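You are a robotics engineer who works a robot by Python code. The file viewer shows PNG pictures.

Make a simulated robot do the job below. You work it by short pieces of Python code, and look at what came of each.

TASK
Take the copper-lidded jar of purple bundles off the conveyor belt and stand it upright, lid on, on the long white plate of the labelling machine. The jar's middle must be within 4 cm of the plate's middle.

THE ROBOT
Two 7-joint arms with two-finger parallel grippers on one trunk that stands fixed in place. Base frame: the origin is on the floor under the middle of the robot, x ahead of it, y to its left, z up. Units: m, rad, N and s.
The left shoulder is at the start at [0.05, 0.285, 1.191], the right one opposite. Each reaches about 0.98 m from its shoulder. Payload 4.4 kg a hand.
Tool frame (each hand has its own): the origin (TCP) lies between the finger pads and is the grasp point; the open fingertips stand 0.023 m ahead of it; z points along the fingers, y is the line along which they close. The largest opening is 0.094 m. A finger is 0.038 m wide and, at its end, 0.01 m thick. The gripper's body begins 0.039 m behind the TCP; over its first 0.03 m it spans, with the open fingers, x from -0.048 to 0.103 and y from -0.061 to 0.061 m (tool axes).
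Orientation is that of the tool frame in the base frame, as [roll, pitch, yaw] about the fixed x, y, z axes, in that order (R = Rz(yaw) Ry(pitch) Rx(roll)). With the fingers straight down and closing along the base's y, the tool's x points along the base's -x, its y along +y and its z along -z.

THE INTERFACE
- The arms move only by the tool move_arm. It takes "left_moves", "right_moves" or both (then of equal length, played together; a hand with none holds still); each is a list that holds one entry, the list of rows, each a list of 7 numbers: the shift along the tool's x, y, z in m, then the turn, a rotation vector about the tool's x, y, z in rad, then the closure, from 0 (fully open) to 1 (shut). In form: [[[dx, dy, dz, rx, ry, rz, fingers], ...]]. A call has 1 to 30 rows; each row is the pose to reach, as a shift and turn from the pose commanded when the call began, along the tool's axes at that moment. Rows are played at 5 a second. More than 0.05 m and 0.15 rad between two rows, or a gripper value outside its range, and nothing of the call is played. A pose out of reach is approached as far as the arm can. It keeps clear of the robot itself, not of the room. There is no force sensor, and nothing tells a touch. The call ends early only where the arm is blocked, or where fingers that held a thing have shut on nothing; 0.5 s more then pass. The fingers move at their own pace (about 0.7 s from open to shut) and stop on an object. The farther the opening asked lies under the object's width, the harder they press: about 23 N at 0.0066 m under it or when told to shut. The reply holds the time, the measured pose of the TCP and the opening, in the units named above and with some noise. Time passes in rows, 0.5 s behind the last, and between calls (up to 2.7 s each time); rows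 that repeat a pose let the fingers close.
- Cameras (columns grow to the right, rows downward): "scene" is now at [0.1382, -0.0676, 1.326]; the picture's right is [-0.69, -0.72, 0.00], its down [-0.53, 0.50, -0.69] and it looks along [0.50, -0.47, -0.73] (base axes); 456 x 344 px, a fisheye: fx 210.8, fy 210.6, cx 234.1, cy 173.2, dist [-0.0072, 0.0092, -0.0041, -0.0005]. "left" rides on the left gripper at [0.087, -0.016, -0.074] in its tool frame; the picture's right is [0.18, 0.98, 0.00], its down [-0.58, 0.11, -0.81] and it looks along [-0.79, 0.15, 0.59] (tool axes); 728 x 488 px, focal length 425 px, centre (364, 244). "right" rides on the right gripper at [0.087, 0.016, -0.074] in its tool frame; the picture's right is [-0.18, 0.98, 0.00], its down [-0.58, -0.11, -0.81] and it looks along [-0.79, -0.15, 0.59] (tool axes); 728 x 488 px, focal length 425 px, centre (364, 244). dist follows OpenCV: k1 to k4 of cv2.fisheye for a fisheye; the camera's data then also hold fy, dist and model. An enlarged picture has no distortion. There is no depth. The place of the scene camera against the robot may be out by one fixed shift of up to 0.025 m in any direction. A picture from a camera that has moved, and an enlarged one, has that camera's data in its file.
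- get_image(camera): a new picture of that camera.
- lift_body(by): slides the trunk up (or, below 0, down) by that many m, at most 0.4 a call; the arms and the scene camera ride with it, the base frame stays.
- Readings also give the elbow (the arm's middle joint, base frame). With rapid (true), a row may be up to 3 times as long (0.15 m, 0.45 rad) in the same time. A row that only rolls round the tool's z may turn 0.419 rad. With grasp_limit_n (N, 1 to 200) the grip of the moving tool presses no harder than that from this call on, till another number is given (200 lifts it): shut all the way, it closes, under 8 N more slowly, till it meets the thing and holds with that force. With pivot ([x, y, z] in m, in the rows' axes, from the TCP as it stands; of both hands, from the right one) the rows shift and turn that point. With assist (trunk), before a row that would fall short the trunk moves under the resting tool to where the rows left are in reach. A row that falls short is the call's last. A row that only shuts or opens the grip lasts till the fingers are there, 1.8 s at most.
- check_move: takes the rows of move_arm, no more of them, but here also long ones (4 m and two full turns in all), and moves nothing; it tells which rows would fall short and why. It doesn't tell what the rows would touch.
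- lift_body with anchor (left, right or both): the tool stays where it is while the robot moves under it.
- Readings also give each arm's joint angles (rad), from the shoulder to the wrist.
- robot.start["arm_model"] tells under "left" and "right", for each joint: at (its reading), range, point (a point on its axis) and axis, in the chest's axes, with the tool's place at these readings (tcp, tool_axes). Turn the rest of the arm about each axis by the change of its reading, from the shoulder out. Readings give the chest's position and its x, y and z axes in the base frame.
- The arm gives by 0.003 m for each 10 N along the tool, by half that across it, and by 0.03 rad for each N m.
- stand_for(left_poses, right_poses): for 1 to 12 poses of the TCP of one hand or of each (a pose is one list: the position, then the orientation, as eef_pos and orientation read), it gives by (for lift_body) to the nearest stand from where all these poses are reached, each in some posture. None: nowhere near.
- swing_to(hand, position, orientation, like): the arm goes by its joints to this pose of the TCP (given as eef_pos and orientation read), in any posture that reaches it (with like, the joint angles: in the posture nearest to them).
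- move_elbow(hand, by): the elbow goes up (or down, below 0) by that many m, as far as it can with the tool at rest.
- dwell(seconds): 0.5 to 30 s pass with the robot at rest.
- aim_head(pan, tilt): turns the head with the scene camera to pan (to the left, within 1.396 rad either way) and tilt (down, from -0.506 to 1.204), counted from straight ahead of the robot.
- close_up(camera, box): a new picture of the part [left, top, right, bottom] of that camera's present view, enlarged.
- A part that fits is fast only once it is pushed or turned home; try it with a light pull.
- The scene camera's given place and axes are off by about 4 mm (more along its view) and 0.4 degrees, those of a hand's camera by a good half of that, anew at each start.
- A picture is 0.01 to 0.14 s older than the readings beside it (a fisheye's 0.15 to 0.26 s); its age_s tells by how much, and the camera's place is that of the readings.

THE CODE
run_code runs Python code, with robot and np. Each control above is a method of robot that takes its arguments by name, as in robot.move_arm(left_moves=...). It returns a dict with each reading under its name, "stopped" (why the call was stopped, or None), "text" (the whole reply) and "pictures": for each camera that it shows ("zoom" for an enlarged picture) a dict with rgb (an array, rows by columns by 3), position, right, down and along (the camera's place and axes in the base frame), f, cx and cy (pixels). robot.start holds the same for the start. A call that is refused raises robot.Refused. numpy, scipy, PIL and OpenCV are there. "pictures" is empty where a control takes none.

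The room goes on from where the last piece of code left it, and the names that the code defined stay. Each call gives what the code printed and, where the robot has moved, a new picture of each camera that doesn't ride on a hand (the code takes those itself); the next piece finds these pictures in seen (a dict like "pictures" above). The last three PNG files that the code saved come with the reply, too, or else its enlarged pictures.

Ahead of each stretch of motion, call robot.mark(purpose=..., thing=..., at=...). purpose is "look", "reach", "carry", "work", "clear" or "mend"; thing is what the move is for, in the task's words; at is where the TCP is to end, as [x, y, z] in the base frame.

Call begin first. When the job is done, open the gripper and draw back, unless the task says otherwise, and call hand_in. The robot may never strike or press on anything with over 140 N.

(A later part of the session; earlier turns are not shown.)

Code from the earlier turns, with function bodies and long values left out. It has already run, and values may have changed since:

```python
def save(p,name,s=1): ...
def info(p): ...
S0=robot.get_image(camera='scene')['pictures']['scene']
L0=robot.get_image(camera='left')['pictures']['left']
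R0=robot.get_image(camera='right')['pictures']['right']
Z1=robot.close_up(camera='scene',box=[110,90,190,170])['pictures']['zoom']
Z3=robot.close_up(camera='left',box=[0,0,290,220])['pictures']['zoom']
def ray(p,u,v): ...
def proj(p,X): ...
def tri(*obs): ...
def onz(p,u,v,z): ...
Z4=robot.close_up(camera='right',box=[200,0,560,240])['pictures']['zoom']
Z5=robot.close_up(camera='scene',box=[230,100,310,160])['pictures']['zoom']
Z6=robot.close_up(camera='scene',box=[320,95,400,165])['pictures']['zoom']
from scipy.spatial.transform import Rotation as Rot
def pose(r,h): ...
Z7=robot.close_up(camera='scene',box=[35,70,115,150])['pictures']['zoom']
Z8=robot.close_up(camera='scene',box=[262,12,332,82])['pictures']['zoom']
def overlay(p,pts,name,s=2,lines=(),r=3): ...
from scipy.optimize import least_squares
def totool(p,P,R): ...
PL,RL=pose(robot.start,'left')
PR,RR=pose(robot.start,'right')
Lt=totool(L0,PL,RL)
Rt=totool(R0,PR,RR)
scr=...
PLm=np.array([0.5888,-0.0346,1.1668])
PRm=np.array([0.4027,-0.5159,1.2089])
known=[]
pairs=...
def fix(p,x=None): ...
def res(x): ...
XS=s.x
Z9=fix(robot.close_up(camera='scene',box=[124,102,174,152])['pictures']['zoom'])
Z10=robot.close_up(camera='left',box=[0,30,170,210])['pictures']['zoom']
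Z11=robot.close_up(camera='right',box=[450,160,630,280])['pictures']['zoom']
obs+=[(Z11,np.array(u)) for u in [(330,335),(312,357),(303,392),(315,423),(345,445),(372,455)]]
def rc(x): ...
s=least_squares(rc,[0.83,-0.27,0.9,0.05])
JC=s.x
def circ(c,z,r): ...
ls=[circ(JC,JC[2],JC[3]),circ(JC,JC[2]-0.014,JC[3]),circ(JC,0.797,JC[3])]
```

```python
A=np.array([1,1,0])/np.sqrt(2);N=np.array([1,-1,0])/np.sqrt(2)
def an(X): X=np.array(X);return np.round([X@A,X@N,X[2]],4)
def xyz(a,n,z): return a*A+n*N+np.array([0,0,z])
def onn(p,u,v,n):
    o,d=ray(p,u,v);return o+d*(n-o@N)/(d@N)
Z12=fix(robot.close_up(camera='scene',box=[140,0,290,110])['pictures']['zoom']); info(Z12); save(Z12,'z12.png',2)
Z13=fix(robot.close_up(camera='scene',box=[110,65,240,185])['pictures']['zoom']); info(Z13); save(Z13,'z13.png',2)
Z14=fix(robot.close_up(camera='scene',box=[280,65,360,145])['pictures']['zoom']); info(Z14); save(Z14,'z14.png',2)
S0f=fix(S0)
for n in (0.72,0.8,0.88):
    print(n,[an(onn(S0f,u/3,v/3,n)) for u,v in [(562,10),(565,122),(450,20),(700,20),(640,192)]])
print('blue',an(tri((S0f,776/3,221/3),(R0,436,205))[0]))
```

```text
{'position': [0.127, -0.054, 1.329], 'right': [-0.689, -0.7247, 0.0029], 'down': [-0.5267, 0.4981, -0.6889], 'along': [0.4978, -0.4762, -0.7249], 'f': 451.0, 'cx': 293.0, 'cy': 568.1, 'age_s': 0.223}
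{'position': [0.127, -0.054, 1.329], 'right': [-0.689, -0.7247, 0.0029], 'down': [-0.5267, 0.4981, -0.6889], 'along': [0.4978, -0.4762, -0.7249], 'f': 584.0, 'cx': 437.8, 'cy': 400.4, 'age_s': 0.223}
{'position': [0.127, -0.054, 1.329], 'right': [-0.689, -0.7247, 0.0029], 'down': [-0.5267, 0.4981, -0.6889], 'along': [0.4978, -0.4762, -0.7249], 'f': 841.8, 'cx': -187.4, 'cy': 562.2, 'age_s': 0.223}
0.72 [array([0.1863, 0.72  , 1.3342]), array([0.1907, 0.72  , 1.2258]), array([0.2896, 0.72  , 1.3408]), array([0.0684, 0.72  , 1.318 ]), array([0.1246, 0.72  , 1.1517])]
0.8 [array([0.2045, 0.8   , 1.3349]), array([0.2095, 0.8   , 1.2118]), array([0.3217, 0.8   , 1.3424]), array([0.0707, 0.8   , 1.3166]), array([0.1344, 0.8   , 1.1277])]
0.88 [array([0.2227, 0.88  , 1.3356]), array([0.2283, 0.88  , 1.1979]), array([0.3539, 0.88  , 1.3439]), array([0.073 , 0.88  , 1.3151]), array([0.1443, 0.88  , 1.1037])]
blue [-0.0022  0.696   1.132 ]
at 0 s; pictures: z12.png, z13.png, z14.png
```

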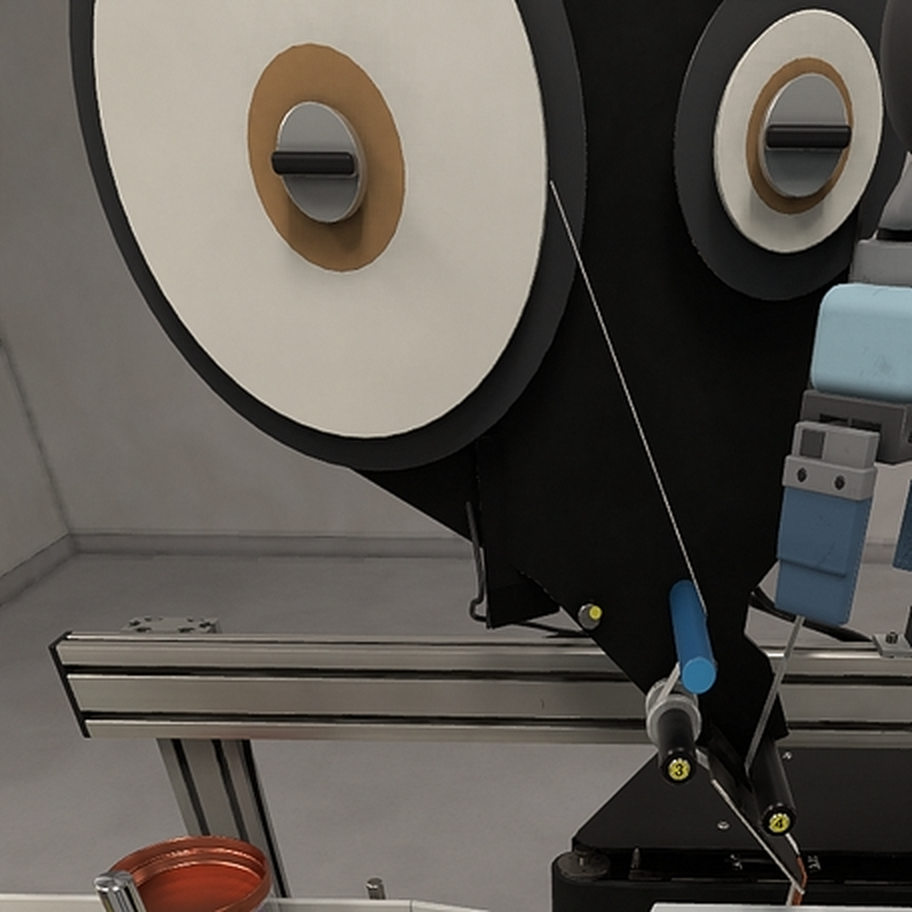

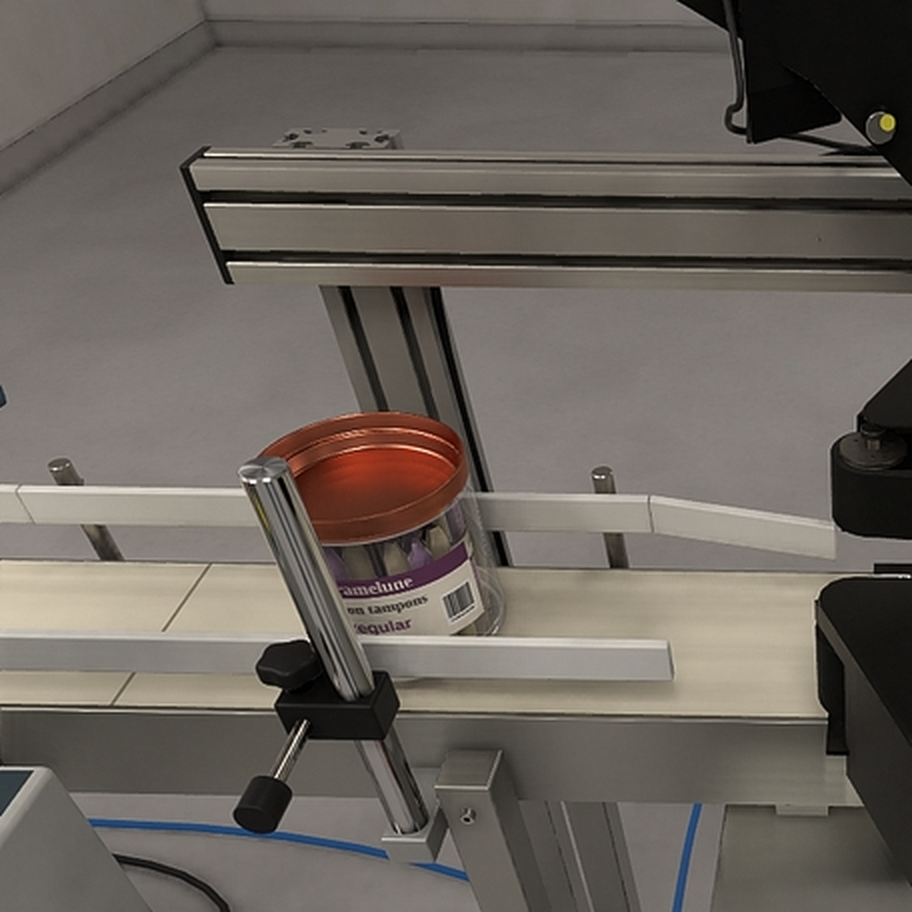

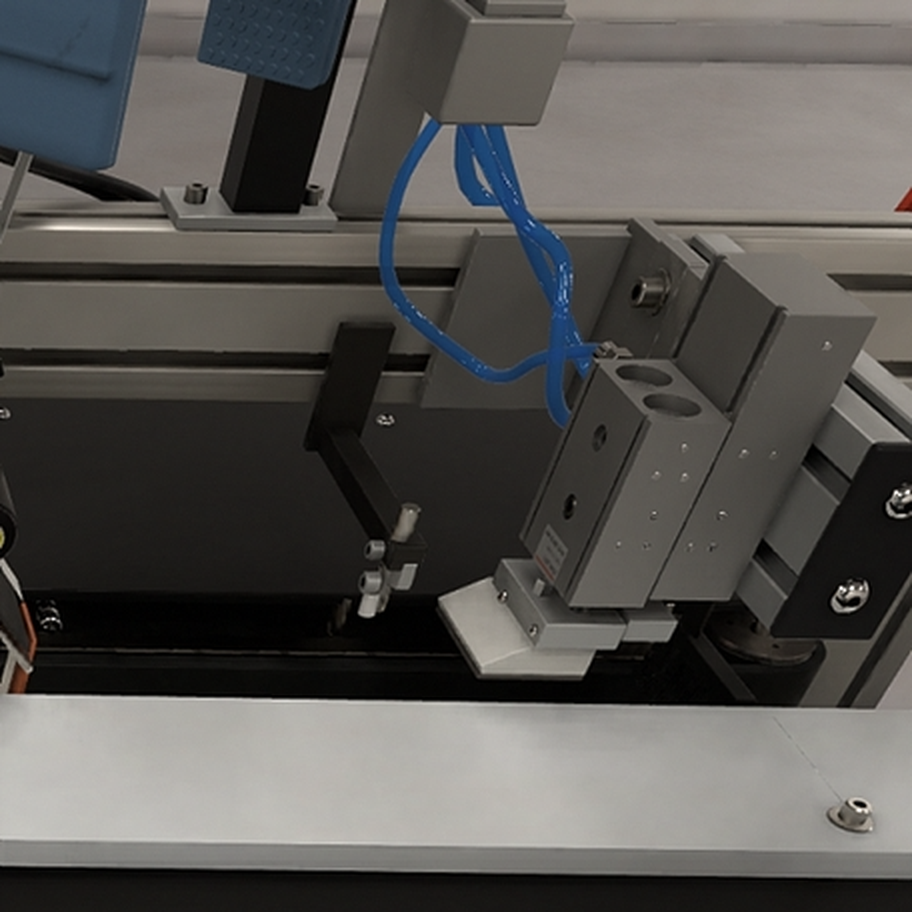

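```python
AM=robot.start['arm_model']['right']
def fk(q,chest=np.array([0,0,1.191])):
    T=np.eye(4);pts=[];axs=[]
    for i in range(7):
        p=np.array(AM['point'][i]);ax=np.array(AM['axis'][i]);ax/=np.linalg.norm(ax)
        pts.append(T[:3,:3]@p+T[:3,3]+chest);axs.append(T[:3,:3]@ax)
        M=np.eye(4);M[:3,:3]=Rot.from_rotvec(ax*(q[i]-AM['at'][i])).as_matrix();M[:3,3]=p-M[:3,:3]@p
        T=T@M
    return T[:3,:3]@np.array(AM['tcp'])+T[:3,3]+chest,T[:3,:3]@np.array(AM['tool_axes']).T,np.array(pts),np.array(axs)
def Rdown(phi):
    x=np.array([np.cos(np.radians(phi)),np.sin(np.radians(phi)),0]);z=np.array([0,0,-1.]);return np.stack([x,np.cross(z,x),z],1)
def rows(P0,R0,poses):
    return [[*map(float,R0.T@(np.array(P)-P0)),*map(float,Rot.from_matrix(R0.T@R).as_rotvec()),float(g)] for P,R,g in poses]
c=robot.check_move(right_moves=[rows(PRm,Rdown(180),[(xyz(0.1,0.62,1.2),Rdown(165),0.3),(xyz(0.29,0.74,1.05),Rdown(145),0.5),(xyz(0.342,0.813,0.98),Rdown(135),0.5),(xyz(0.342,0.813,0.915),Rdown(135),0.5)])])
print(c)
# belt edges, rails, post
for z in (0.785,0.797):
    print('belt',z,[an(onz(Z13,u/2,v/2,z)) for u,v in [(211,563),(112,705),(800,573),(800,714)]],[an(onz(L0,u,v,z)) for u,v in [(280,156),(204,200)]])
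print('block corner',an(tri((Z13,386/2,671/2),(Z10,735/2,35/2))[0]))
print('rod end',tri((Z13,257/2,815/2),(Z3,556,18)),an(tri((Z13,262/2,803/2),(Z3,556,18))[0]))
print('rod in block',tri((Z13,303/2,724/2),(Z3,452,103)),an(tri((Z13,303/2,724/2),(Z3,452,103))[0]))
print('knob',an([0.75135,-0.17032,0.88637]))
for n in (0.65,0.66,0.67): print('post top',an(onn(Z9,232/2,345/2,n)),an(onn(Z9,167/2,352/2,n)),'base',an(onn(Z13,353/2,686/2,n)))
print('rail end',an(tri((S0f,211/3,453/3),(L0,377,260))[0]))
for n in (0.72,0.74): print('rail top',an(onn(Z13,668/2,642/2,n)),an(onn(Z13,673/2,680/2,n)))
```

```text
{'stopped': None, 'text': 'right hand would fall short: row 2, 3, 4 (row 2: joint 1, 2 at its end (1 is at the shoulder); short by 0.006 m and 0.0 rad; another posture of the arm reaches the last pose; with assist the robot looks for a place from which the rows are in reach)', 'right hand would fall short': 'row 2, 3, 4 (row 2: joint 1, 2 at its end (1 is at the shoulder); short by 0.006 m and 0.0 rad; another posture of the arm reaches the last pose; with assist the robot looks for a place from which the rows are in reach)', 'pictures': {}}
belt 0.785 [array([0.5974, 0.8906, 0.785 ]), array([0.5958, 0.7218, 0.785 ]), array([0.1289, 0.8909, 0.785 ]), array([0.1173, 0.7261, 0.785 ])] [array([0.5884, 0.7186, 0.785 ]), array([0.5882, 0.8818, 0.785 ])]
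belt 0.797 [array([0.5853, 0.8738, 0.797 ]), array([0.5838, 0.7087, 0.797 ]), array([0.1271, 0.874 , 0.797 ]), array([0.1159, 0.7129, 0.797 ])] [array([0.5812, 0.7099, 0.797 ]), array([0.581 , 0.8688, 0.797 ])]
block corner [0.3643 0.6708 0.8639]
rod end (array([ 0.69961175, -0.11509393,  0.83854448]), [0.0034613613600568936, 0.0034613613600569244]) [0.4095 0.5748 0.8469]
rod in block (array([ 0.73840362, -0.16158894,  0.85035561]), [0.00042636284023042534, 0.0004263628402303582]) [0.4079 0.6364 0.8504]
knob [0.4109 0.6517 0.8864]
post top [0.3745 0.65   1.0152] [0.3883 0.65   1.0134] base [0.3755 0.65   0.8699]
post top [0.3807 0.66   1.0092] [0.3948 0.66   1.0074] base [0.3817 0.66   0.8611]
post top [0.3868 0.67   1.0032] [0.4012 0.67   1.0013] base [0.3879 0.67   0.8523]
rail end [0.7856 0.6834 0.8657]
rail top [0.1996 0.72   0.8512] [0.2003 0.72   0.819 ]
rail top [0.2046 0.74   0.8351] [0.2053 0.74   0.8017]
at 0 s; pictures: scene
```

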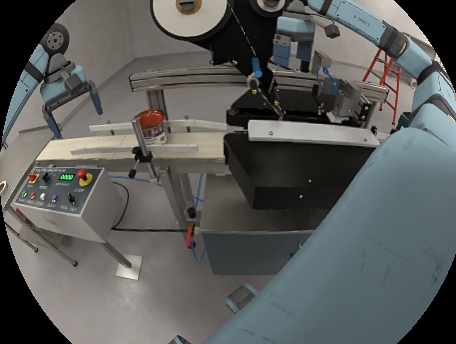

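```python
# joint refinement of the three cameras and the lid circle
def unfix(p):
    q=dict(p)
    for k in ('position','right','down','along'): q[k]=S0[k]
    return q
def cam(p,x):
    pos=np.array(p['position'])
    if pos[0]<0.2: return fix(unfix(p),x[0:6])
    if pos[1]>-0.2: return fix(p,x[6:12])
    return fix(p,x[12:18])
pairs2=[pairs[i] for i in (0,1,3,4,5)]+[((Z13,303/2,724/2),(Z3,452,103)),((Z13,211/2,563/2),(Z10,1104/2,926/2)),((Z13,112/2,705/2),(Z3,622,348)),((Z9,750/2,629/2),(Z10,320/2,248/2)),((Z9,685/2,662/2),(Z10,438/2,251/2))]
def res2(x):
    r=[]
    for Z,X,uv in known:
        o,d=ray(cam(Z,x),*uv); r+=list(np.cross(X-o,d)/0.003)
    for a,b in pairs2:
        o,d=ray(cam(a[0],x),*a[1:]);o2,d2=ray(cam(b[0],x),*b[1:]);n=np.cross(d,d2);n/=np.linalg.norm(n)
        r.append((o-o2)@n/0.001)
    for p,uv in obs:
        X=onz(cam(p,x),*uv,x[20]); r.append((np.linalg.norm(X[:2]-x[18:20])-x[21])/0.0007)
    r+=list(x[3:6]/0.006)+list(x[6:9]/0.003)+list(x[9:12]/0.004)+list(x[12:15]/0.003)+list(x[15:18]/0.004)
    return r
s=least_squares(res2,np.r_[XS,np.zeros(12),JC]);XB=s.x;print(np.round(XB,4),np.round(s.fun,1))
print('sd',np.sqrt(np.diag(np.linalg.inv(s.jac.T@s.jac)))[18:],an(XB[18:21]))
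for a,b in pairs2: print(an(tri((cam(a[0],XB),*a[1:]),(cam(b[0],XB),*b[1:]))[0]))
lo,hi=np.array(AM['range']).T
def ik(P,R,q0,ez=None,chest=np.array([0,0,1.191])):
    def f(q):
        p,r,pts,_=fk(q,chest)
        e=list(p-P)+list(0.3*Rot.from_matrix(r@R.T).as_rotvec())+list(1e-3*(q-q0))
        if ez is not None: e.append(0.1*(pts[3][2]-ez))
        return e
    s=least_squares(f,np.clip(q0,lo+1e-3,hi-1e-3),bounds=(lo,hi));return s.x,np.linalg.norm(s.fun[:6])
rng=np.random.default_rng(0)
for name,P,R,ez in [('grasp',xyz(0.342,0.81,0.915),Rdown(135),1.23),('way',xyz(0.22,0.63,1.10),Rdown(150),1.27),('place',xyz(-0.236,0.646,1.055),Rdown(60),1.2)]:
    sols=[]
    for k in range(25):
        q,e=ik(P,R,rng.uniform(lo,hi),ez)
        if e<2e-3 and abs(fk(q)[2][3][2]-ez)<0.02 and not any(np.abs(q-s_).max()<0.3 for s_ in sols): sols.append(q)
    for q in sols: print(name,np.round(q,2),an(fk(q)[2][3]))
```

```text
[-1.030e-02  1.480e-02  2.700e-03 -5.400e-03 -8.000e-04 -7.000e-04
  1.600e-03 -6.000e-04  2.200e-03  1.600e-03 -3.700e-03  1.900e-03
 -2.000e-03  3.000e-04  3.000e-04  1.100e-03 -1.000e-03  4.000e-04
  8.743e-01 -2.876e-01  9.171e-01  6.980e-02] [-0.  -0.1  0.   0.   0.1  0.2  0.1  0.1  0.4  0.2  0.1 -0.1  0.3  0.1
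  0.1  0.5  0.2  0.9  0.7  0.2  1.2 -0.  -0.2 -0.1 -0.2 -0.2 -0.5 -0.6
 -0.  -1.  -0.3  0.1 -1.   0.9 -0.2 -0.2 -0.  -0.3 -0.6 -0.2  0.7  0.2
 -1.   0.1  0.1  0.1 -1.   0.5  0.1  0.9  0.2 -1.4 -0.4  0.   1.   0.5
  0.5 -0.5 -1.  -0.3 -0.1  1.6  0.8 -1.6 -0.3  0.6  0.  -0.2 -0.3  0.2
 -0.9 -0.1 -0.1  0.5 -0.2  0.7  0.4 -0.9  0.5 -0.7  0.1  0.1  0.3 -0.2
  0.1]
sd [0.00489125 0.00184893 0.00316075 0.000591  ] [0.4149 0.8215 0.9171]
[0.3552 0.7789 0.8373]
[0.4163 0.6609 0.8791]
[0.0043 0.7132 1.0648]
[-0.0689  0.7211  1.0241]
[0.0107 0.7644 0.9322]
[0.413  0.6448 0.8428]
[0.5925 0.8858 0.7887]
[0.5964 0.7245 0.7834]
[0.3496 0.7906 0.8457]
[0.362  0.7716 0.8477]
grasp [ 1.71  0.32 -2.43  0.78  2.3  -1.14  1.02] [0.0341 0.6045 1.2303]
grasp [ 1.7  -0.2   2.41  0.78 -2.3  -1.14  0.43] [0.1745 0.4801 1.2307]
grasp [ 1.7   0.32 -2.4   0.78 -0.88  1.15 -2.11] [0.0316 0.6061 1.2274]
grasp [ 1.69 -0.21  2.38  0.78  0.88  1.15 -2.72] [0.1767 0.4775 1.2274]
way [ 1.85  0.85 -1.78  1.75 -1.39  1.55 -1.73] [-0.1801  0.6499  1.2684]
way [ 1.85  0.85 -1.78  1.75  1.76 -1.54  1.41] [-0.1801  0.6499  1.2688]
place [ 1.59 -0.09  1.51  2.18 -1.62 -1.61  0.01] [0.1441 0.5205 1.2004]
place [ 1.53  2.   -1.47  2.18 -1.52  1.61 -0.87] [-0.5529  0.4016  1.2001]
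place [ 1.53  2.   -1.47  2.18  1.62 -1.61  2.27] [-0.553   0.4015  1.2001]
at 0 s; pictures: none, as the robot has not moved
```

```python
o,d=ray(R0,322,292);t=(1.14-o[2])/d[2];print('strip',an(o+t*d))
o,d=ray(Z4,95,60)
print('label',an(tri((fix(Z5),565/2,262/2),(Z4,62,146))[0]))
for n in (0.80,0.82): print('roll',[an(onn(Z12,u/2,v/2,n)) for u,v in [(327,157),(365,437),(548,170),(93,30)]],'flange',[an(onn(Z12,u/2,v/2,n+0.02)) for u,v in [(375,470),(585,170),(69,30)]],'small',an(onn(Z12,800/2,133/2,n)),an(onn(Z12,787/2,299/2,n+.02)))
def seg(p,a,b):
    a=np.array(a);b=np.array(b);t=np.clip(((p-a)@(b-a))/((b-a)@(b-a)),0,1);return np.linalg.norm(p-a-t[:,None]*(b-a),axis=1)
def disc(p,a,z,r,n0,n1):
    dr=np.maximum(np.hypot(p[:,0]-a,p[:,2]-z)-r,0);dn=np.maximum(np.maximum(n0-p[:,1],p[:,1]-n1),0);return np.hypot(dr,dn)
def box(p,l,h): return np.linalg.norm(np.maximum(np.maximum(np.array(l)-p,p-np.array(h)),0),axis=1)
OB={'blue':lambda p:seg(p,(-.002,.705,1.132),(-.002,.86,1.132))-.011,
'r3':lambda p:seg(p,(.004,.722,1.065),(.004,.86,1.065))-.012,
'r4':lambda p:seg(p,(-.069,.73,1.024),(-.069,.86,1.024))-.012,
'peel':lambda p:box(p,(-.11,.755,.94),(-.02,.86,1.05)),
'reel':lambda p:np.minimum(disc(p,.205,1.335,.125,.795,.84),disc(p,.205,1.335,.147,.815,.84)),
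'hub':lambda p:disc(p,.205,1.335,.035,.745,.84),
'reel2':lambda p:np.minimum(disc(p,-.085,1.335,.09,.795,.84),disc(p,-.085,1.335,.035,.745,.84)),
'back':lambda p:box(p,(-.15,.84,1.05),(.15,.9,1.5)),
'post':lambda p:seg(p,(.385,.663,.7),(.385,.663,1.0))-.015,
'house':lambda p:box(p,(-.55,.44,.7),(.11,.76,.915)),
'plate':lambda p:box(p,(-.485,.663,.9),(.015,.765,.932)),
'rail':lambda p:box(p,(.2,.72,.8),(.8,.74,.85)),
'cyl':lambda p:box(p,(-.52,.72,.94),(-.34,.9,1.12)),
'lefthand':lambda p:seg(p,(.393,.441,1.19),(.393,.441,1.33))-.08}
def spheres(q,chest=np.array([0,0,1.191])):
    P,R,pts,_=fk(q,chest);S=[]
    for t in np.linspace(0,1,8): S.append((pts[1]+t*(pts[3]-pts[1]),.06,'upper'))
    for t in np.linspace(0,1,12): S.append((pts[3]+t*(pts[5]-pts[3]),.055-.013*t,'fore'))
    S.append((pts[5],.05,'wrist'))
    for y in (-.035,0,.035):
        for z in (-.07,-.1): S.append((P+R@np.array([0,y,z]),.04,'body'))
    for y in (-.052,.052):
        for z in (-.03,.005): S.append((P+R@np.array([0,y,z]),.021,'finger'))
    S.append((P+R@np.array([.095,.018,-.082]),.03,'cam'))
    return S
def clear(S):
    c=np.array([s[0] for s in S]);p=np.stack([c@A,c@N,c[:,2]],1);r=np.array([s[1] for s in S]);out={}
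    for k,f in OB.items():
        d=f(p)-r;i=d.argmin();out[k]=(round(float(d[i]),3),S[i][2])
    return sorted([(v[0],k,v[1]) for k,v in out.items()])
q0=np.array(robot.start['right_joint angles'])
for W,phi,ez in [(xyz(0.24,0.65,1.06),142,1.25),(xyz(0.23,0.62,1.08),145,1.25)]:
    q1,e=ik(W,Rdown(phi),np.array([1.85,.85,-1.78,1.75,-1.39,1.55,-1.73]),ez);print(np.round(q1,2),e)
    for t in np.linspace(0,1,11):
        q=q0+t*(q1-q0);P,R,pts,_=fk(q);print(round(t,1),an(P),'tilt',round(np.degrees(np.arccos(-R[2,2]))),an(pts[3]),clear(spheres(q))[:2])
```

```text
strip [-0.0122  0.799   1.14  ]
label [-0.108   0.8118  0.9491]
roll [array([0.2   , 0.8   , 1.3392]), array([0.2006, 0.8   , 1.2255]), array([0.0879, 0.8   , 1.335 ]), array([0.3036, 0.8   , 1.3799])] flange [array([0.2016, 0.82  , 1.2059]), array([0.0696, 0.82  , 1.3352]), array([0.323 , 0.82  , 1.3814])] small [-0.0377  0.8     1.3478] [-0.044   0.82    1.2861]
roll [array([0.2044, 0.82  , 1.3395]), array([0.205 , 0.82  , 1.2225]), array([0.089 , 0.82  , 1.3351]), array([0.3112, 0.82  , 1.3814])] flange [array([0.2059, 0.84  , 1.2023]), array([0.0701, 0.84  , 1.3354]), array([0.3309, 0.84  , 1.3829])] small [-0.0404  0.82    1.3484] [-0.0467  0.84    1.2848]
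[ 1.78  0.81 -1.79  1.67 -1.43  1.49 -1.64] 5.079842129209055e-07
0.0 [-0.0801  0.6495  1.2092] tilt 0 [-0.4492  0.5396  1.2619] [(0.031, 'reel2', 'body'), (0.092, 'blue', 'finger')]
0.1 [-0.0824  0.6675  1.1771] tilt 6 [-0.4536  0.5422  1.2224] [(0.016, 'reel2', 'wrist'), (0.059, 'blue', 'finger')]
0.2 [-0.0696  0.68    1.1435] tilt 12 [-0.4458  0.5509  1.1851] [(-0.007, 'reel2', 'wrist'), (0.026, 'blue', 'finger')]
0.3 [-0.0423  0.6868  1.112 ] tilt 17 [-0.4267  0.5648  1.1534] [(-0.008, 'reel2', 'wrist'), (0.008, 'blue', 'finger')]
0.4 [-0.0032  0.6875  1.0857] tilt 20 [-0.3979  0.5825  1.1307] [(-0.025, 'blue', 'body'), (0.019, 'reel2', 'wrist')]
0.5 [0.0436 0.6823 1.0662] tilt 22 [-0.3614  0.6022  1.1191] [(-0.039, 'blue', 'body'), (-0.007, 'r3', 'finger')]
0.6 [0.0932 0.6725 1.0536] tilt 21 [-0.32    0.6218  1.1204] [(-0.009, 'blue', 'body'), (0.012, 'r3', 'finger')]
0.7 [0.1409 0.6605 1.0473] tilt 19 [-0.2764  0.6387  1.1349] [(-0.002, 'blue', 'fore'), (0.044, 'cyl', 'upper')]
0.8 [0.1828 0.6499 1.0462] tilt 15 [-0.2334  0.6509  1.1624] [(0.006, 'blue', 'fore'), (0.06, 'reel', 'wrist')]
0.9 [0.2164 0.6451 1.05  ] tilt 8 [-0.1938  0.6563  1.2015] [(0.026, 'blue', 'fore'), (0.069, 'hub', 'wrist')]
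code11:45: RuntimeWarning: invalid value encountered in arccos
  q=q0+t*(q1-q0);P,R,pts,_=fk(q);print(round(t,1),an(P),'tilt',round(np.degrees(np.arccos(-R[2,2]))),an(pts[3]),clear(spheres(q))[:2])
Traceback (most recent call last):
  File "code11", line 45, in <module>
    q=q0+t*(q1-q0);P,R,pts,_=fk(q);print(round(t,1),an(P),'tilt',round(np.degrees(np.arccos(-R[2,2]))),an(pts[3]),clear(spheres(q))[:2])
                                                                 ~~~~~^^^^^^^^^^^^^^^^^^^^^^^^^^^^^^^^
ValueError: cannot convert float NaN to integer
at 0 s; pictures: none, as the robot has not moved
```

```python
OB['reel']=lambda p:np.minimum(disc(p,.2,1.339,.114,.79,.84),disc(p,.2,1.339,.135,.81,.84))
OB['hub']=lambda p:disc(p,.2,1.339,.03,.75,.84)
OB['reel2']=lambda p:np.minimum(disc(p,-.04,1.348,.065,.79,.84),disc(p,-.04,1.348,.028,.75,.84))
out=[]
for a in (0.12,0.18,0.22):
  for n in (0.54,0.58,0.62):
    for z in (1.10,1.15,1.2):
      for ez in (1.15,1.2,1.25,1.3):
        q1,e=ik(xyz(a,n,z),Rdown(150),np.array([1.85,.85,-1.78,1.75,-1.39,1.55,-1.73]),ez)
        cs=[clear(spheres(q0+t*(q1-q0)))[0]+(round(t,2),) for t in np.linspace(0.1,1,10)]
        out.append((min(cs),a,n,z,ez,np.round(q1,2)))
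out.sort(key=lambda o:-o[0][0])
for o in out[:30]: print(o)
print(clear(spheres(q0))[:3])
```

```text
((0.041, 'reel2', 'wrist', np.float64(0.3)), 0.12, 0.54, 1.15, 1.25, array([ 1.83,  1.05, -1.55,  2.13, -1.33,  1.71, -1.52]))
((0.04, 'cyl', 'upper', np.float64(0.8)), 0.12, 0.54, 1.15, 1.15, array([ 1.37,  0.97, -0.99,  2.13, -1.45,  1.98, -1.47]))
((0.04, 'cyl', 'upper', np.float64(0.8)), 0.12, 0.54, 1.15, 1.2, array([ 1.58,  1.03, -1.25,  2.13, -1.39,  1.84, -1.49]))
((0.04, 'blue', 'body', np.float64(0.5)), 0.12, 0.54, 1.15, 1.3, array([ 2.08,  1.03, -1.84,  2.13, -1.26,  1.59, -1.56]))
((0.038, 'reel2', 'wrist', np.float64(0.4)), 0.12, 0.54, 1.2, 1.15, array([ 1.52,  0.96, -1.04,  2.08, -1.35,  2.01, -1.46]))
((0.038, 'reel2', 'wrist', np.float64(0.3)), 0.12, 0.54, 1.2, 1.2, array([ 1.57,  0.98, -1.11,  2.08, -1.33,  1.97, -1.47]))
((0.038, 'reel2', 'wrist', np.float64(0.3)), 0.12, 0.54, 1.2, 1.25, array([ 1.81,  1.02, -1.39,  2.08, -1.27,  1.84, -1.51]))
((0.037, 'reel2', 'wrist', np.float64(0.3)), 0.12, 0.54, 1.2, 1.3, array([ 2.06,  1.02, -1.69,  2.08, -1.2 ,  1.71, -1.55]))
((0.032, 'blue', 'body', np.float64(0.6)), 0.12, 0.54, 1.1, 1.15, array([ 1.36,  1.02, -1.13,  2.16, -1.52,  1.85, -1.5 ]))
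((0.032, 'blue', 'body', np.float64(0.6)), 0.12, 0.54, 1.1, 1.2, array([ 1.6 ,  1.06, -1.41,  2.16, -1.45,  1.72, -1.51]))
((0.032, 'blue', 'finger', np.float64(0.7)), 0.12, 0.58, 1.15, 1.15, array([ 1.36,  1.  , -0.99,  2.04, -1.49,  1.98, -1.59]))
((0.032, 'blue', 'body', np.float64(0.6)), 0.12, 0.58, 1.15, 1.2, array([ 1.59,  1.05, -1.27,  2.04, -1.42,  1.85, -1.61]))
((0.031, 'blue', 'body', np.float64(0.5)), 0.12, 0.54, 1.1, 1.25, array([ 1.85,  1.06, -1.7 ,  2.16, -1.39,  1.59, -1.53]))
((0.029, 'blue', 'body', np.float64(0.6)), 0.12, 0.58, 1.15, 1.25, array([ 1.85,  1.07, -1.58,  2.04, -1.35,  1.71, -1.63]))
((0.027, 'blue', 'body', np.float64(0.5)), 0.12, 0.54, 1.1, 1.3, array([ 2.09,  1.03, -1.98,  2.16, -1.33,  1.46, -1.56]))
((0.027, 'blue', 'body', np.float64(0.5)), 0.12, 0.58, 1.15, 1.3, array([ 2.1 ,  1.05, -1.89,  2.04, -1.28,  1.59, -1.67]))
((0.026, 'reel2', 'wrist', np.float64(0.4)), 0.12, 0.58, 1.2, 1.15, array([ 1.52,  0.99, -1.06,  2.  , -1.39,  2.01, -1.58]))
((0.026, 'reel2', 'wrist', np.float64(0.4)), 0.12, 0.58, 1.2, 1.2, array([ 1.57,  1.  , -1.13,  2.  , -1.37,  1.98, -1.58]))
((0.026, 'reel2', 'wrist', np.float64(0.4)), 0.12, 0.58, 1.2, 1.25, array([ 1.82,  1.04, -1.43,  2.  , -1.3 ,  1.84, -1.62]))
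((0.026, 'reel2', 'wrist', np.float64(0.4)), 0.12, 0.58, 1.2, 1.3, array([ 2.08,  1.04, -1.75,  2.  , -1.23,  1.71, -1.66]))
((0.023, 'blue', 'body', np.float64(0.5)), 0.18, 0.54, 1.15, 1.2, array([ 1.58,  0.88, -1.27,  2.  , -1.43,  1.85, -1.47]))
((0.023, 'reel2', 'wrist', np.float64(0.4)), 0.18, 0.54, 1.2, 1.3, array([ 1.97,  0.88, -1.63,  1.96, -1.24,  1.71, -1.53]))
((0.022, 'reel2', 'wrist', np.float64(0.4)), 0.18, 0.54, 1.2, 1.25, array([ 1.77,  0.87, -1.37,  1.96, -1.31,  1.84, -1.49]))
((0.021, 'reel2', 'wrist', np.float64(0.4)), 0.18, 0.54, 1.2, 1.15, array([ 1.53,  0.82, -1.08,  1.96, -1.41,  2.01, -1.45]))
((0.021, 'reel2', 'wrist', np.float64(0.4)), 0.18, 0.54, 1.2, 1.2, array([ 1.57,  0.83, -1.13,  1.96, -1.39,  1.98, -1.45]))
((0.02, 'blue', 'body', np.float64(0.5)), 0.18, 0.54, 1.15, 1.25, array([ 1.78,  0.9 , -1.52,  2.  , -1.36,  1.72, -1.5 ]))
((0.019, 'blue', 'body', np.float64(0.6)), 0.18, 0.54, 1.15, 1.15, array([ 1.4 ,  0.83, -1.04,  2.  , -1.51,  1.98, -1.46]))
((0.018, 'blue', 'body', np.float64(0.5)), 0.18, 0.54, 1.15, 1.3, array([ 1.99,  0.89, -1.76,  2.  , -1.28,  1.59, -1.53]))
((0.017, 'blue', 'body', np.float64(0.7)), 0.12, 0.58, 1.1, 1.15, array([ 1.35,  1.05, -1.12,  2.07, -1.54,  1.85, -1.61]))
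((0.015, 'blue', 'body', np.float64(0.6)), 0.12, 0.58, 1.1, 1.2, array([ 1.6 ,  1.08, -1.42,  2.07, -1.47,  1.72, -1.62]))
[(0.05, 'reel2', 'body'), (0.092, 'blue', 'finger'), (0.126, 'back', 'body')]
at 0 s; pictures: none, as the robot has not moved
```

```python
tail=[(xyz(0.24,0.65,1.06),Rdown(142),0.3),(xyz(0.32,0.78,0.99),Rdown(136),0.5),(xyz(0.347,0.82,0.965),Rdown(135),0.5),(xyz(0.347,0.82,0.915),Rdown(135),0.5)]
for head in ([(xyz(-0.05,0.58,1.12),Rdown(175),0.1),(xyz(0.1,0.56,1.08),Rdown(160),0.2)],
             [(xyz(-0.02,0.57,1.15),Rdown(175),0.1),(xyz(0.1,0.56,1.10),Rdown(160),0.2)],
             [(xyz(-0.08,0.58,1.08),Rdown(175),0.1),(xyz(0.1,0.56,1.06),Rdown(160),0.2)]):
    print(robot.check_move(right_moves=[rows(PRm,Rdown(180),head+tail)])['text'])
def eul(R): return Rot.from_matrix(R).as_euler('xyz').tolist()
print(robot.stand_for(right_poses=[xyz(0.347,0.82,0.915).tolist()+eul(Rdown(135)),xyz(-0.236,0.646,1.06).tolist()+eul(Rdown(60))]))
```

```text
right hand would fall short: row 4, 5, 6 (row 4: joint 1, 2 at its end (1 is at the shoulder); short by 0.079 m and 0.052 rad; another posture of the arm reaches the last pose; with assist the robot looks for a place from which the rows are in reach)
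right hand would fall short: row 4, 5, 6 (row 4: joint 1, 2 at its end (1 is at the shoulder); short by 0.079 m and 0.052 rad; another posture of the arm reaches the last pose; with assist the robot looks for a place from which the rows are in reach)
right hand would fall short: row 4, 5, 6 (row 4: joint 1, 2 at its end (1 is at the shoulder); short by 0.079 m and 0.052 rad; another posture of the arm reaches the last pose; with assist the robot looks for a place from which the rows are in reach)
{'stopped': None, 'text': 'by: -0.1', 'by': -0.1, 'pictures': {}}
at 0 s; pictures: scene
```

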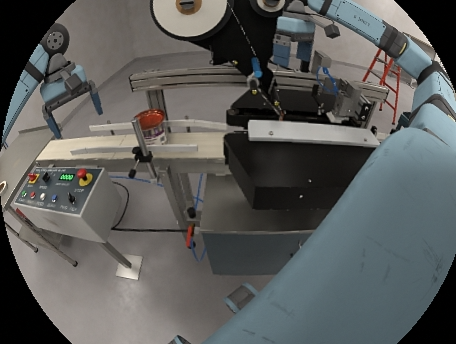

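```python
for P,phi in [((0.347,0.82,0.915),135),((0.342,0.81,0.915),135),((0.347,0.82,0.965),135),((0.347,0.82,1.0),135),((0.349,0.80,0.915),120),((-0.236,0.646,1.06),60),((-0.27,0.655,1.06),75),((-0.285,0.665,1.06),90),((0.12,0.54,1.15),150)]:
    print(P,phi,robot.stand_for(right_poses=[xyz(*P).tolist()+eul(Rdown(phi))])['text'])
for q4 in (0.035,0.2,0.3,0.5,0.7):
    q=q0.copy();q[3]=q4;pts=fk(q)[2];print(q4,np.linalg.norm(pts[5]-pts[1]))
```

```text
(0.347, 0.82, 0.915) 135 by: -0.1
(0.342, 0.81, 0.915) 135 by: -0.1
(0.347, 0.82, 0.965) 135 by: 0.0
(0.347, 0.82, 1.0) 135 by: 0.0
(0.349, 0.8, 0.915) 120 by: -0.1
(-0.236, 0.646, 1.06) 60 by: 0.0
(-0.27, 0.655, 1.06) 75 by: 0.0
(-0.285, 0.665, 1.06) 90 by: 0.0
(0.12, 0.54, 1.15) 150 by: 0.0
0.035 0.8206263787618109
0.2 0.8199526648167682
0.3 0.8168295304390865
0.5 0.8044749247499126
0.7 0.7840874142134517
at 0 s; pictures: scene
```

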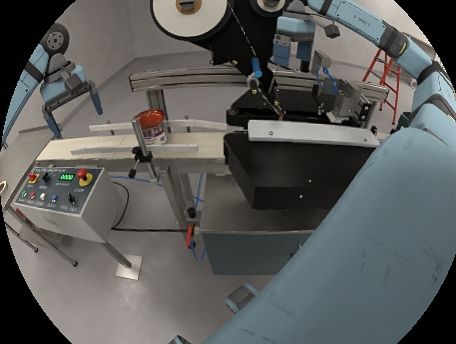

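```python
from scipy.interpolate import PchipInterpolator,CubicSpline
def step(q,P,R,chest=np.array([0,0,1.191])):
    q=q.copy()
    for _ in range(20):
        p,r,pts,axs=fk(q,chest);e=np.r_[P-p,Rot.from_matrix(R@r.T).as_rotvec()]
        if np.linalg.norm(e)<1e-5:break
        J=np.vstack([np.cross(axs,p-pts).T,axs.T]);dq=J.T@np.linalg.solve(J@J.T+1e-5*np.eye(6),e)
        q=np.clip(q+dq*min(1,0.2/np.abs(dq).max()),lo,hi)
    return q,np.linalg.norm(e)
def path(W,n,ease=True):
    W=np.array(W,float);d=np.r_[0,np.cumsum(np.sqrt((np.diff(W[:,:3],axis=0)**2).sum(1)+(0.1*np.radians(np.diff(W[:,3])))**2))]
    f=PchipInterpolator(d/d[-1],W);t=np.arange(1,n+1)/n
    if ease: t=0.3*t+0.7*(3*t**2-2*t**3)
    return f(t)
for W0 in [(0.12,0.54,1.15,155),(0.12,0.52,1.16,155),(0.15,0.50,1.15,150)]:
  for ez in (1.3,1.38,1.45):
    q1,e=ik(xyz(*W0[:3]),Rdown(W0[3]),np.array([2.1,1.0,-1.9,2.1,-1.3,1.55,-1.6]),ez)
    cs=[clear(spheres(q0+t*(q1-q0)))[0]+(round(t,2),) for t in np.linspace(0.05,1,20)]
    q=q1;c2=[]
    for w in path([W0,(0.24,0.66,1.06,142),(0.32,0.78,0.99,136),(0.347,0.82,0.96,135),(0.347,0.82,0.915,135)],25):
        q,e=step(q,xyz(*w[:3]),Rdown(w[3]));c2.append(clear(spheres(q))[0])
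    print(W0,ez,np.round(q1,2),min(cs),'|',min(c2),np.round(q,2),an(fk(q)[2][3]))
```

```text
(0.12, 0.54, 1.15, 155) 1.3 [ 2.09  1.03 -1.84  2.13 -1.26  1.59 -1.65] (0.038, 'blue', 'body', np.float64(0.5)) | (0.02, 'post', 'cam') [ 1.53  0.38 -1.91  0.69 -1.32  1.32 -2.07] [0.0153 0.6156 1.1701]
(0.12, 0.54, 1.15, 155) 1.38 [ 2.42  0.94 -2.26  2.13 -1.14  1.38 -1.73] (0.032, 'blue', 'body', np.float64(0.4)) | (0.02, 'post', 'cam') [ 1.62  0.34 -2.21  0.69 -1.04  1.23 -2.11] [0.0296 0.6089 1.2001]
(0.12, 0.54, 1.15, 155) 1.45 [ 2.63  0.79 -2.54  2.13 -1.01  1.19 -1.83] (0.025, 'blue', 'body', np.float64(0.35)) | (0.02, 'post', 'cam') [ 1.67  0.3  -2.41  0.69 -0.84  1.18 -2.16] [0.0427 0.6008 1.2179]
(0.12, 0.52, 1.16, 155) 1.3 [ 2.07  1.02 -1.79  2.16 -1.24  1.61 -1.59] (0.043, 'reel2', 'wrist', np.float64(0.25)) | (0.02, 'post', 'cam') [ 1.52  0.39 -1.88  0.69 -1.35  1.33 -2.07] [0.0142 0.6159 1.1668]
(0.12, 0.52, 1.16, 155) 1.38 [ 2.42  0.93 -2.2   2.16 -1.13  1.4  -1.68] (0.04, 'blue', 'body', np.float64(0.4)) | (0.02, 'post', 'cam') [ 1.62  0.34 -2.18  0.69 -1.06  1.24 -2.11] [0.0281 0.6097 1.1977]
(0.12, 0.52, 1.16, 155) 1.45 [ 2.64  0.79 -2.49  2.16 -1.    1.22 -1.78] (0.033, 'blue', 'body', np.float64(0.35)) | (0.02, 'post', 'cam') [ 1.67  0.3  -2.39  0.69 -0.86  1.18 -2.15] [0.0412 0.6018 1.2161]
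(0.15, 0.5, 1.15, 150) 1.3 [ 2.01  0.93 -1.74  2.14 -1.26  1.59 -1.43] (0.041, 'blue', 'body', np.float64(0.45)) | (0.02, 'blue', 'fore') [ 1.51  0.39 -1.84  0.69 -1.38  1.35 -2.07] [0.0129 0.6163 1.1628]
(0.15, 0.5, 1.15, 150) 1.38 [ 2.32  0.86 -2.12  2.14 -1.14  1.38 -1.51] (0.036, 'blue', 'body', np.float64(0.4)) | (0.02, 'post', 'cam') [ 1.6   0.35 -2.13  0.69 -1.11  1.25 -2.1 ] [0.0254 0.6112 1.193 ]
(0.15, 0.5, 1.15, 150) 1.45 [ 2.55  0.73 -2.4   2.14 -1.01  1.19 -1.62] (0.031, 'blue', 'body', np.float64(0.35)) | (0.02, 'post', 'cam') [ 1.66  0.31 -2.34  0.69 -0.91  1.19 -2.14] [0.0382 0.6037 1.2124]
at 0 s; pictures: none, as the robot has not moved
```

```python
W0=(0.12,0.52,1.16,152)
q1,e=ik(xyz(*W0[:3]),Rdown(W0[3]),np.array([2.1,1.0,-1.9,2.1,-1.3,1.55,-1.6]),1.40)
print(min(clear(spheres(q0+t*(q1-q0)))[0] for t in np.linspace(0.05,1,20)))
robot.mark(purpose='reach',thing='copper-lidded jar of purple bundles',at=xyz(0.347,0.82,0.915).tolist())
r=robot.swing_to(hand='right',position=xyz(*W0[:3]).tolist(),orientation=eul(Rdown(W0[3])),like=q1.tolist())
print(r['text'],np.round(q1,2))
R1=robot.get_image(camera='right')['pictures']['right']; info(R1); save(R1,'r1.png',2)
```

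```text
(0.039, 'blue', 'body')
time_s: 6.2
left_eef_pos: [0.5898, -0.0337, 1.1659]
left_orientation: [3.14, 0.0, -3.139]
left_gripper_width: 0.0941
left_joint angles: [1.48, 0.099, -1.107, 1.445, 1.412, -2.009, 1.29]
left_elbow: [0.4664, 0.3114, 1.1621]
right_eef_pos: [0.4527, -0.2825, 1.1603]
right_orientation: [-3.138, 0.0, 2.656]
right_gripper_width: 0.0942
right_joint angles: [2.424, 0.927, -2.21, 2.155, -1.122, 1.401, -1.628]
right_elbow: [0.2325, -0.6096, 1.3843]
trunk travel left (down, up): [-0.27, 0.294]
chest position: [-0.0001, -0.0001, 1.1909]
chest axes: [[1.0, 0.0, -0.0001], [0.0, 1.0, 0.0], [0.0001, 0.0, 1.0]]
head pan, tilt: [-0.763, 0.815] [ 2.49  0.9  -2.29  2.16 -1.09  1.35 -1.65]
{'position': [0.3845, -0.2273, 1.2338], 'right': [0.6229, 0.7823, -0.0046], 'down': [0.4642, -0.3649, 0.8071], 'along': [0.6296, -0.5049, -0.5904], 'f': 424.7, 'cx': 364.0, 'cy': 244.0, 'age_s': 0.029}
at 6 s; pictures: scene, r1.png
```

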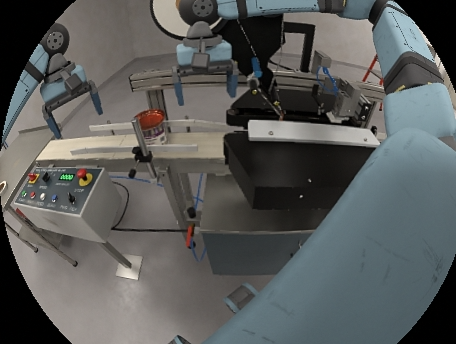

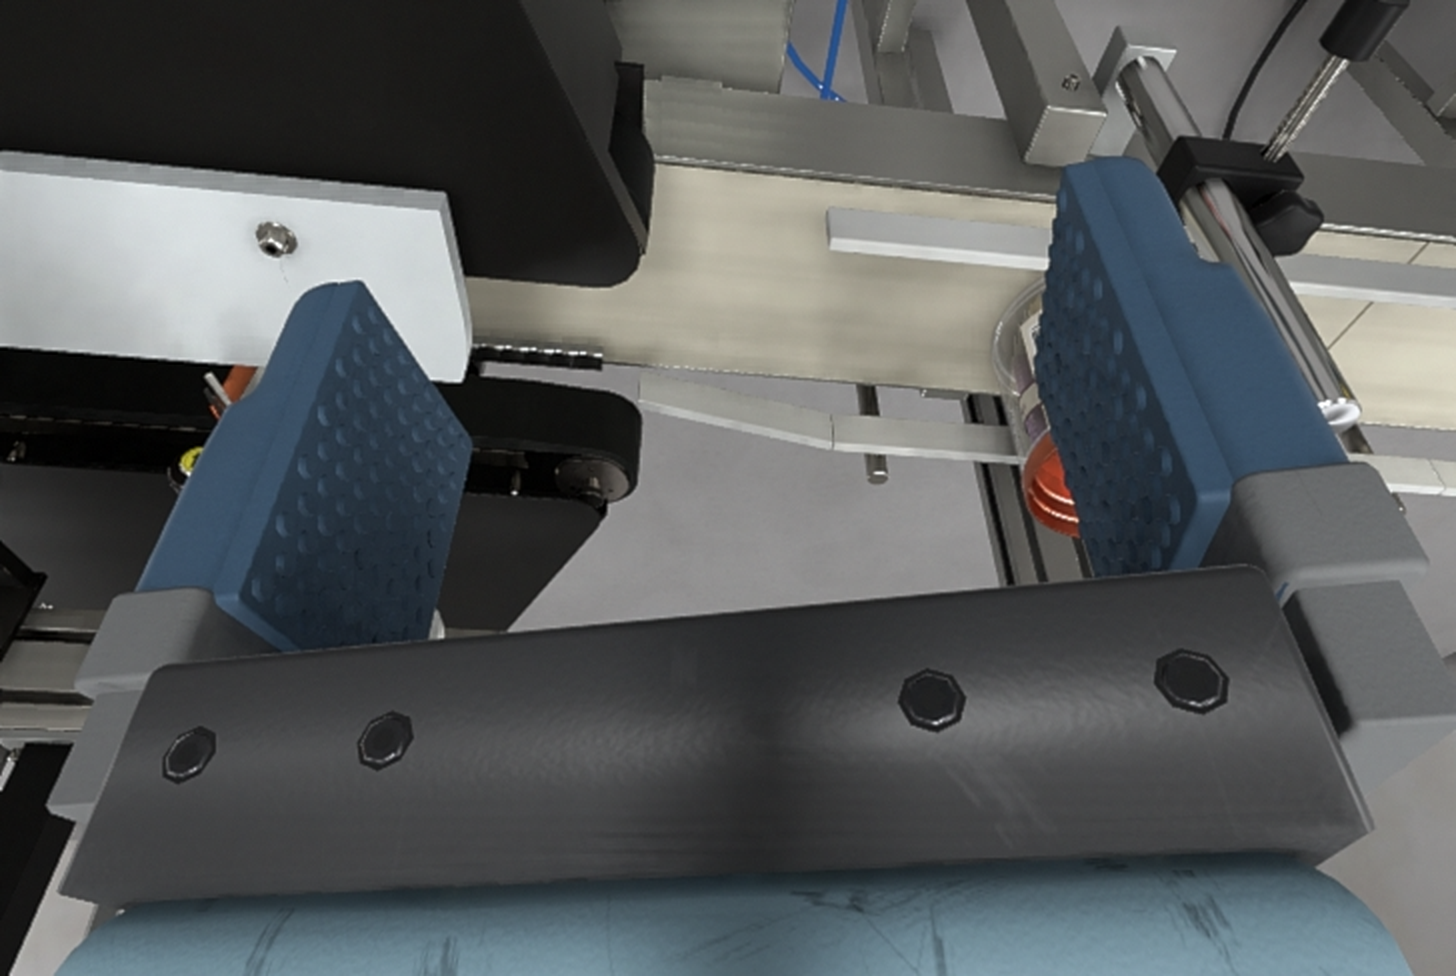

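```python
def sc(p): return fix(unfix(p),XB[:6])
def show(n,*o):
    X,e=tri(*o);print(n,an(X),np.round(e,4))
show('post top',(sc(Z9),232/2,345/2),(R1,1340/2,412/2))
show('rail end',(sc(Z13),668/2,642/2),(R1,830/2,249/2))
show('plate corner far',(sc(Z5),213/2,375/2),(R1,463/2,383/2),(Z4,353,183))
show('plate corner near',(sc(Z5),207/2,563/2),(R1,440/2,211/2))
show('screw',(sc(Z5),441/2,503/2),(R1,272/2,247/2))
show('far post',(sc(Z13),602/2,471/2),(R1,877/2,477/2))
show('seam',(sc(Z13),112/2,705/2),(R1,1427/2,242/2),(Z3,622,348))
Wa=[W0,(0.24,0.66,1.06,142),(0.32,0.78,0.99,137),(0.345,0.818,0.97,137)]
pp=path(Wa,16)
gs=np.clip(np.linspace(-0.3,0.45,16),0,1)
mv=rows(xyz(*W0[:3]),Rdown(W0[3]),[(xyz(*w[:3]),Rdown(w[3]),g) for w,g in zip(pp,gs)])
print(np.linalg.norm(np.diff(np.array(mv)[:,:3],axis=0),axis=1).max())
print(robot.check_move(right_moves=[mv+rows(xyz(*W0[:3]),Rdown(W0[3]),[(xyz(.347,.82,.912),Rdown(137),.45)])])['text'])
q=np.array(r['right_joint angles'])
for w in pp:
    q,e=step(q,xyz(*w[:3]),Rdown(w[3]));print(np.round(w,3),an(fk(q)[2][3]),clear(spheres(q))[:3])
```

```text
post top [0.3777 0.6559 1.0115] [0.0001 0.0001]
rail end [0.2016 0.7314 0.8418] [0.0005 0.0005]
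plate corner far [0.0107 0.7659 0.9324] [0.001  0.001  0.0004]
plate corner near [0.0152 0.6625 0.9319] [0.0003 0.0003]
screw [-0.0551  0.6818  0.9412] [0.0003 0.0003]
far post [0.2787 0.9253 0.8515] [0.0013 0.0013]
seam [0.5933 0.7236 0.7832] [0.0025 0.0026 0.0028]
0.03516269359766374
every row is in reach
[1.27000e-01 5.27000e-01 1.15400e+00 1.51369e+02] [-0.2618  0.5992  1.3817] [(0.125, 'lefthand', 'body'), (0.135, 'reel2', 'fore'), (0.15, 'blue', 'finger')]
[1.37000e-01 5.38000e-01 1.14600e+00 1.50418e+02] [-0.2514  0.6022  1.3808] [(0.119, 'lefthand', 'body'), (0.126, 'reel2', 'fore'), (0.146, 'blue', 'finger')]
[  0.151   0.552   1.135 149.218] [-0.2378  0.6061  1.3791] [(0.112, 'lefthand', 'body'), (0.116, 'reel2', 'fore'), (0.141, 'blue', 'finger')]
[  0.166   0.569   1.122 147.843] [-0.2216  0.6104  1.376 ] [(0.105, 'reel2', 'fore'), (0.107, 'lefthand', 'body'), (0.134, 'hub', 'wrist')]
[  0.184   0.589   1.108 146.367] [-0.2031  0.6149  1.3715] [(0.094, 'reel2', 'fore'), (0.105, 'lefthand', 'body'), (0.116, 'hub', 'wrist')]
[  0.202   0.611   1.092 144.861] [-0.1829  0.6193  1.3651] [(0.082, 'reel2', 'fore'), (0.094, 'lefthand', 'cam'), (0.099, 'hub', 'wrist')]
[  0.221   0.635   1.076 143.388] [-0.1616  0.6233  1.3567] [(0.072, 'reel2', 'fore'), (0.086, 'hub', 'wrist'), (0.087, 'lefthand', 'cam')]
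[  0.24    0.66    1.06  142.005] [-0.1395  0.6267  1.3462] [(0.063, 'reel2', 'fore'), (0.073, 'post', 'finger'), (0.074, 'hub', 'fore')]
[  0.258   0.685   1.044 140.583] [-0.1173  0.6293  1.3339] [(0.05, 'post', 'finger'), (0.057, 'reel2', 'fore'), (0.059, 'reel', 'wrist')]
[  0.275   0.711   1.029 139.158] [-0.0952  0.6307  1.32  ] [(0.041, 'post', 'finger'), (0.045, 'reel', 'wrist'), (0.055, 'reel2', 'fore')]
[  0.291   0.736   1.015 137.989] [-0.0734  0.6309  1.3046] [(0.034, 'reel', 'fore'), (0.046, 'post', 'finger'), (0.058, 'reel2', 'fore')]
[  0.306   0.759   1.002 137.251] [-0.052   0.6296  1.2884] [(0.026, 'reel', 'fore'), (0.061, 'post', 'cam'), (0.062, 'hub', 'fore')]
[  0.319   0.779   0.99  137.   ] [-0.0313  0.6268  1.2719] [(0.021, 'reel', 'fore'), (0.046, 'post', 'cam'), (0.067, 'hub', 'fore')]
[  0.331   0.796   0.981 137.   ] [-0.0123  0.6227  1.2562] [(0.023, 'reel', 'fore'), (0.039, 'post', 'cam'), (0.063, 'blue', 'fore')]
[  0.339   0.809   0.974 137.   ] [0.0038 0.618  1.2425] [(0.024, 'reel', 'fore'), (0.037, 'post', 'cam'), (0.061, 'blue', 'fore')]
[  0.345   0.818   0.97  137.   ] [0.0153 0.6139 1.2327] [(0.026, 'reel', 'fore'), (0.038, 'post', 'cam'), (0.061, 'blue', 'fore')]
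at 6 s; pictures: scene
```

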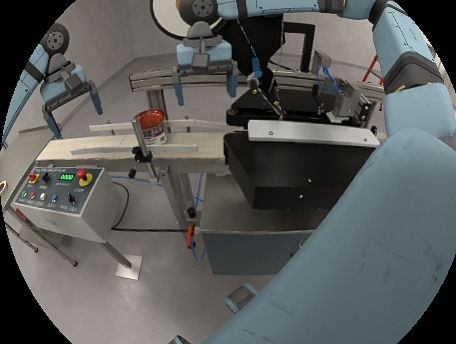

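```python
OB['post']=lambda p:seg(p,(.378,.656,.7),(.378,.656,1.0))-.016
Wa=[W0,(0.235,0.66,1.04,142),(0.305,0.76,0.975,137),(0.345,0.818,0.96,136)]
pp=path(Wa,16)
gs=np.clip(np.linspace(-0.2,0.45,16),0,1)
q=np.array(r['right_joint angles']);cc=[]
for w in pp:
    q,e=step(q,xyz(*w[:3]),Rdown(w[3]));cc.append(clear(spheres(q))[0])
print(min(cc),np.round(q,2))
assert min(cc)[0]>0.025
mv=rows(xyz(*W0[:3]),Rdown(W0[3]),[(xyz(*w[:3]),Rdown(w[3]),g) for w,g in zip(pp,gs)])
r=robot.move_arm(right_moves=[mv]);print(r['text'])
CP,CR=xyz(*pp[-1][:3]),Rdown(pp[-1][3])
print(an(r['right_eef_pos']),an(r['right_elbow']),clear(spheres(np.array(r['right_joint angles'])))[:3])
R2=robot.get_image(camera='right')['pictures']['right']; info(R2)
JC=XB[18:22]
overlay(R2,[],'r2.png',2,[circ(JC,JC[2],JC[3])])
Z15=sc(robot.close_up(camera='scene',box=[115,80,195,160])['pictures']['zoom']); save(Z15,'z15.png',2)
```

```text
(0.026, 'post', 'cam') [ 1.69  0.37 -2.18  0.76 -1.06  1.28 -2.1 ]
time_s: 9.8
left_eef_pos: [0.5898, -0.0338, 1.166]
left_orientation: [3.14, 0.0, -3.139]
left_gripper_width: 0.0941
left_joint angles: [1.48, 0.099, -1.107, 1.445, 1.412, -2.009, 1.29]
left_elbow: [0.4664, 0.3114, 1.1621]
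right_eef_pos: [0.8222, -0.3347, 0.9595]
right_orientation: [3.142, 0.0, 2.371]
right_gripper_width: 0.0513
right_joint angles: [1.669, 0.384, -2.11, 0.754, -1.131, 1.304, -2.087]
right_elbow: [0.4464, -0.4277, 1.2183]
right joints allow a turn about the tool's z of: [5.061, -0.873]
trunk travel left (down, up): [-0.27, 0.294]
chest position: [-0.0001, -0.0002, 1.191]
chest axes: [[1.0, 0.0, 0.0], [0.0, 1.0, 0.0001], [0.0, -0.0001, 1.0]]
head pan, tilt: [-0.763, 0.815]
[0.3447 0.8181 0.9595] [0.0132 0.6181 1.2183] [(0.032, 'reel', 'fore'), (0.035, 'post', 'cam'), (0.05, 'blue', 'fore')]
{'position': [0.7711, -0.262, 1.0337], 'right': [0.8155, 0.5788, 0.0001], 'down': [0.3424, -0.4825, 0.8062], 'along': [0.4667, -0.6575, -0.5916], 'f': 424.7, 'cx': 364.0, 'cy': 244.0, 'age_s': 0.023}
at 10 s; pictures: scene, r2.png, z15.png
```

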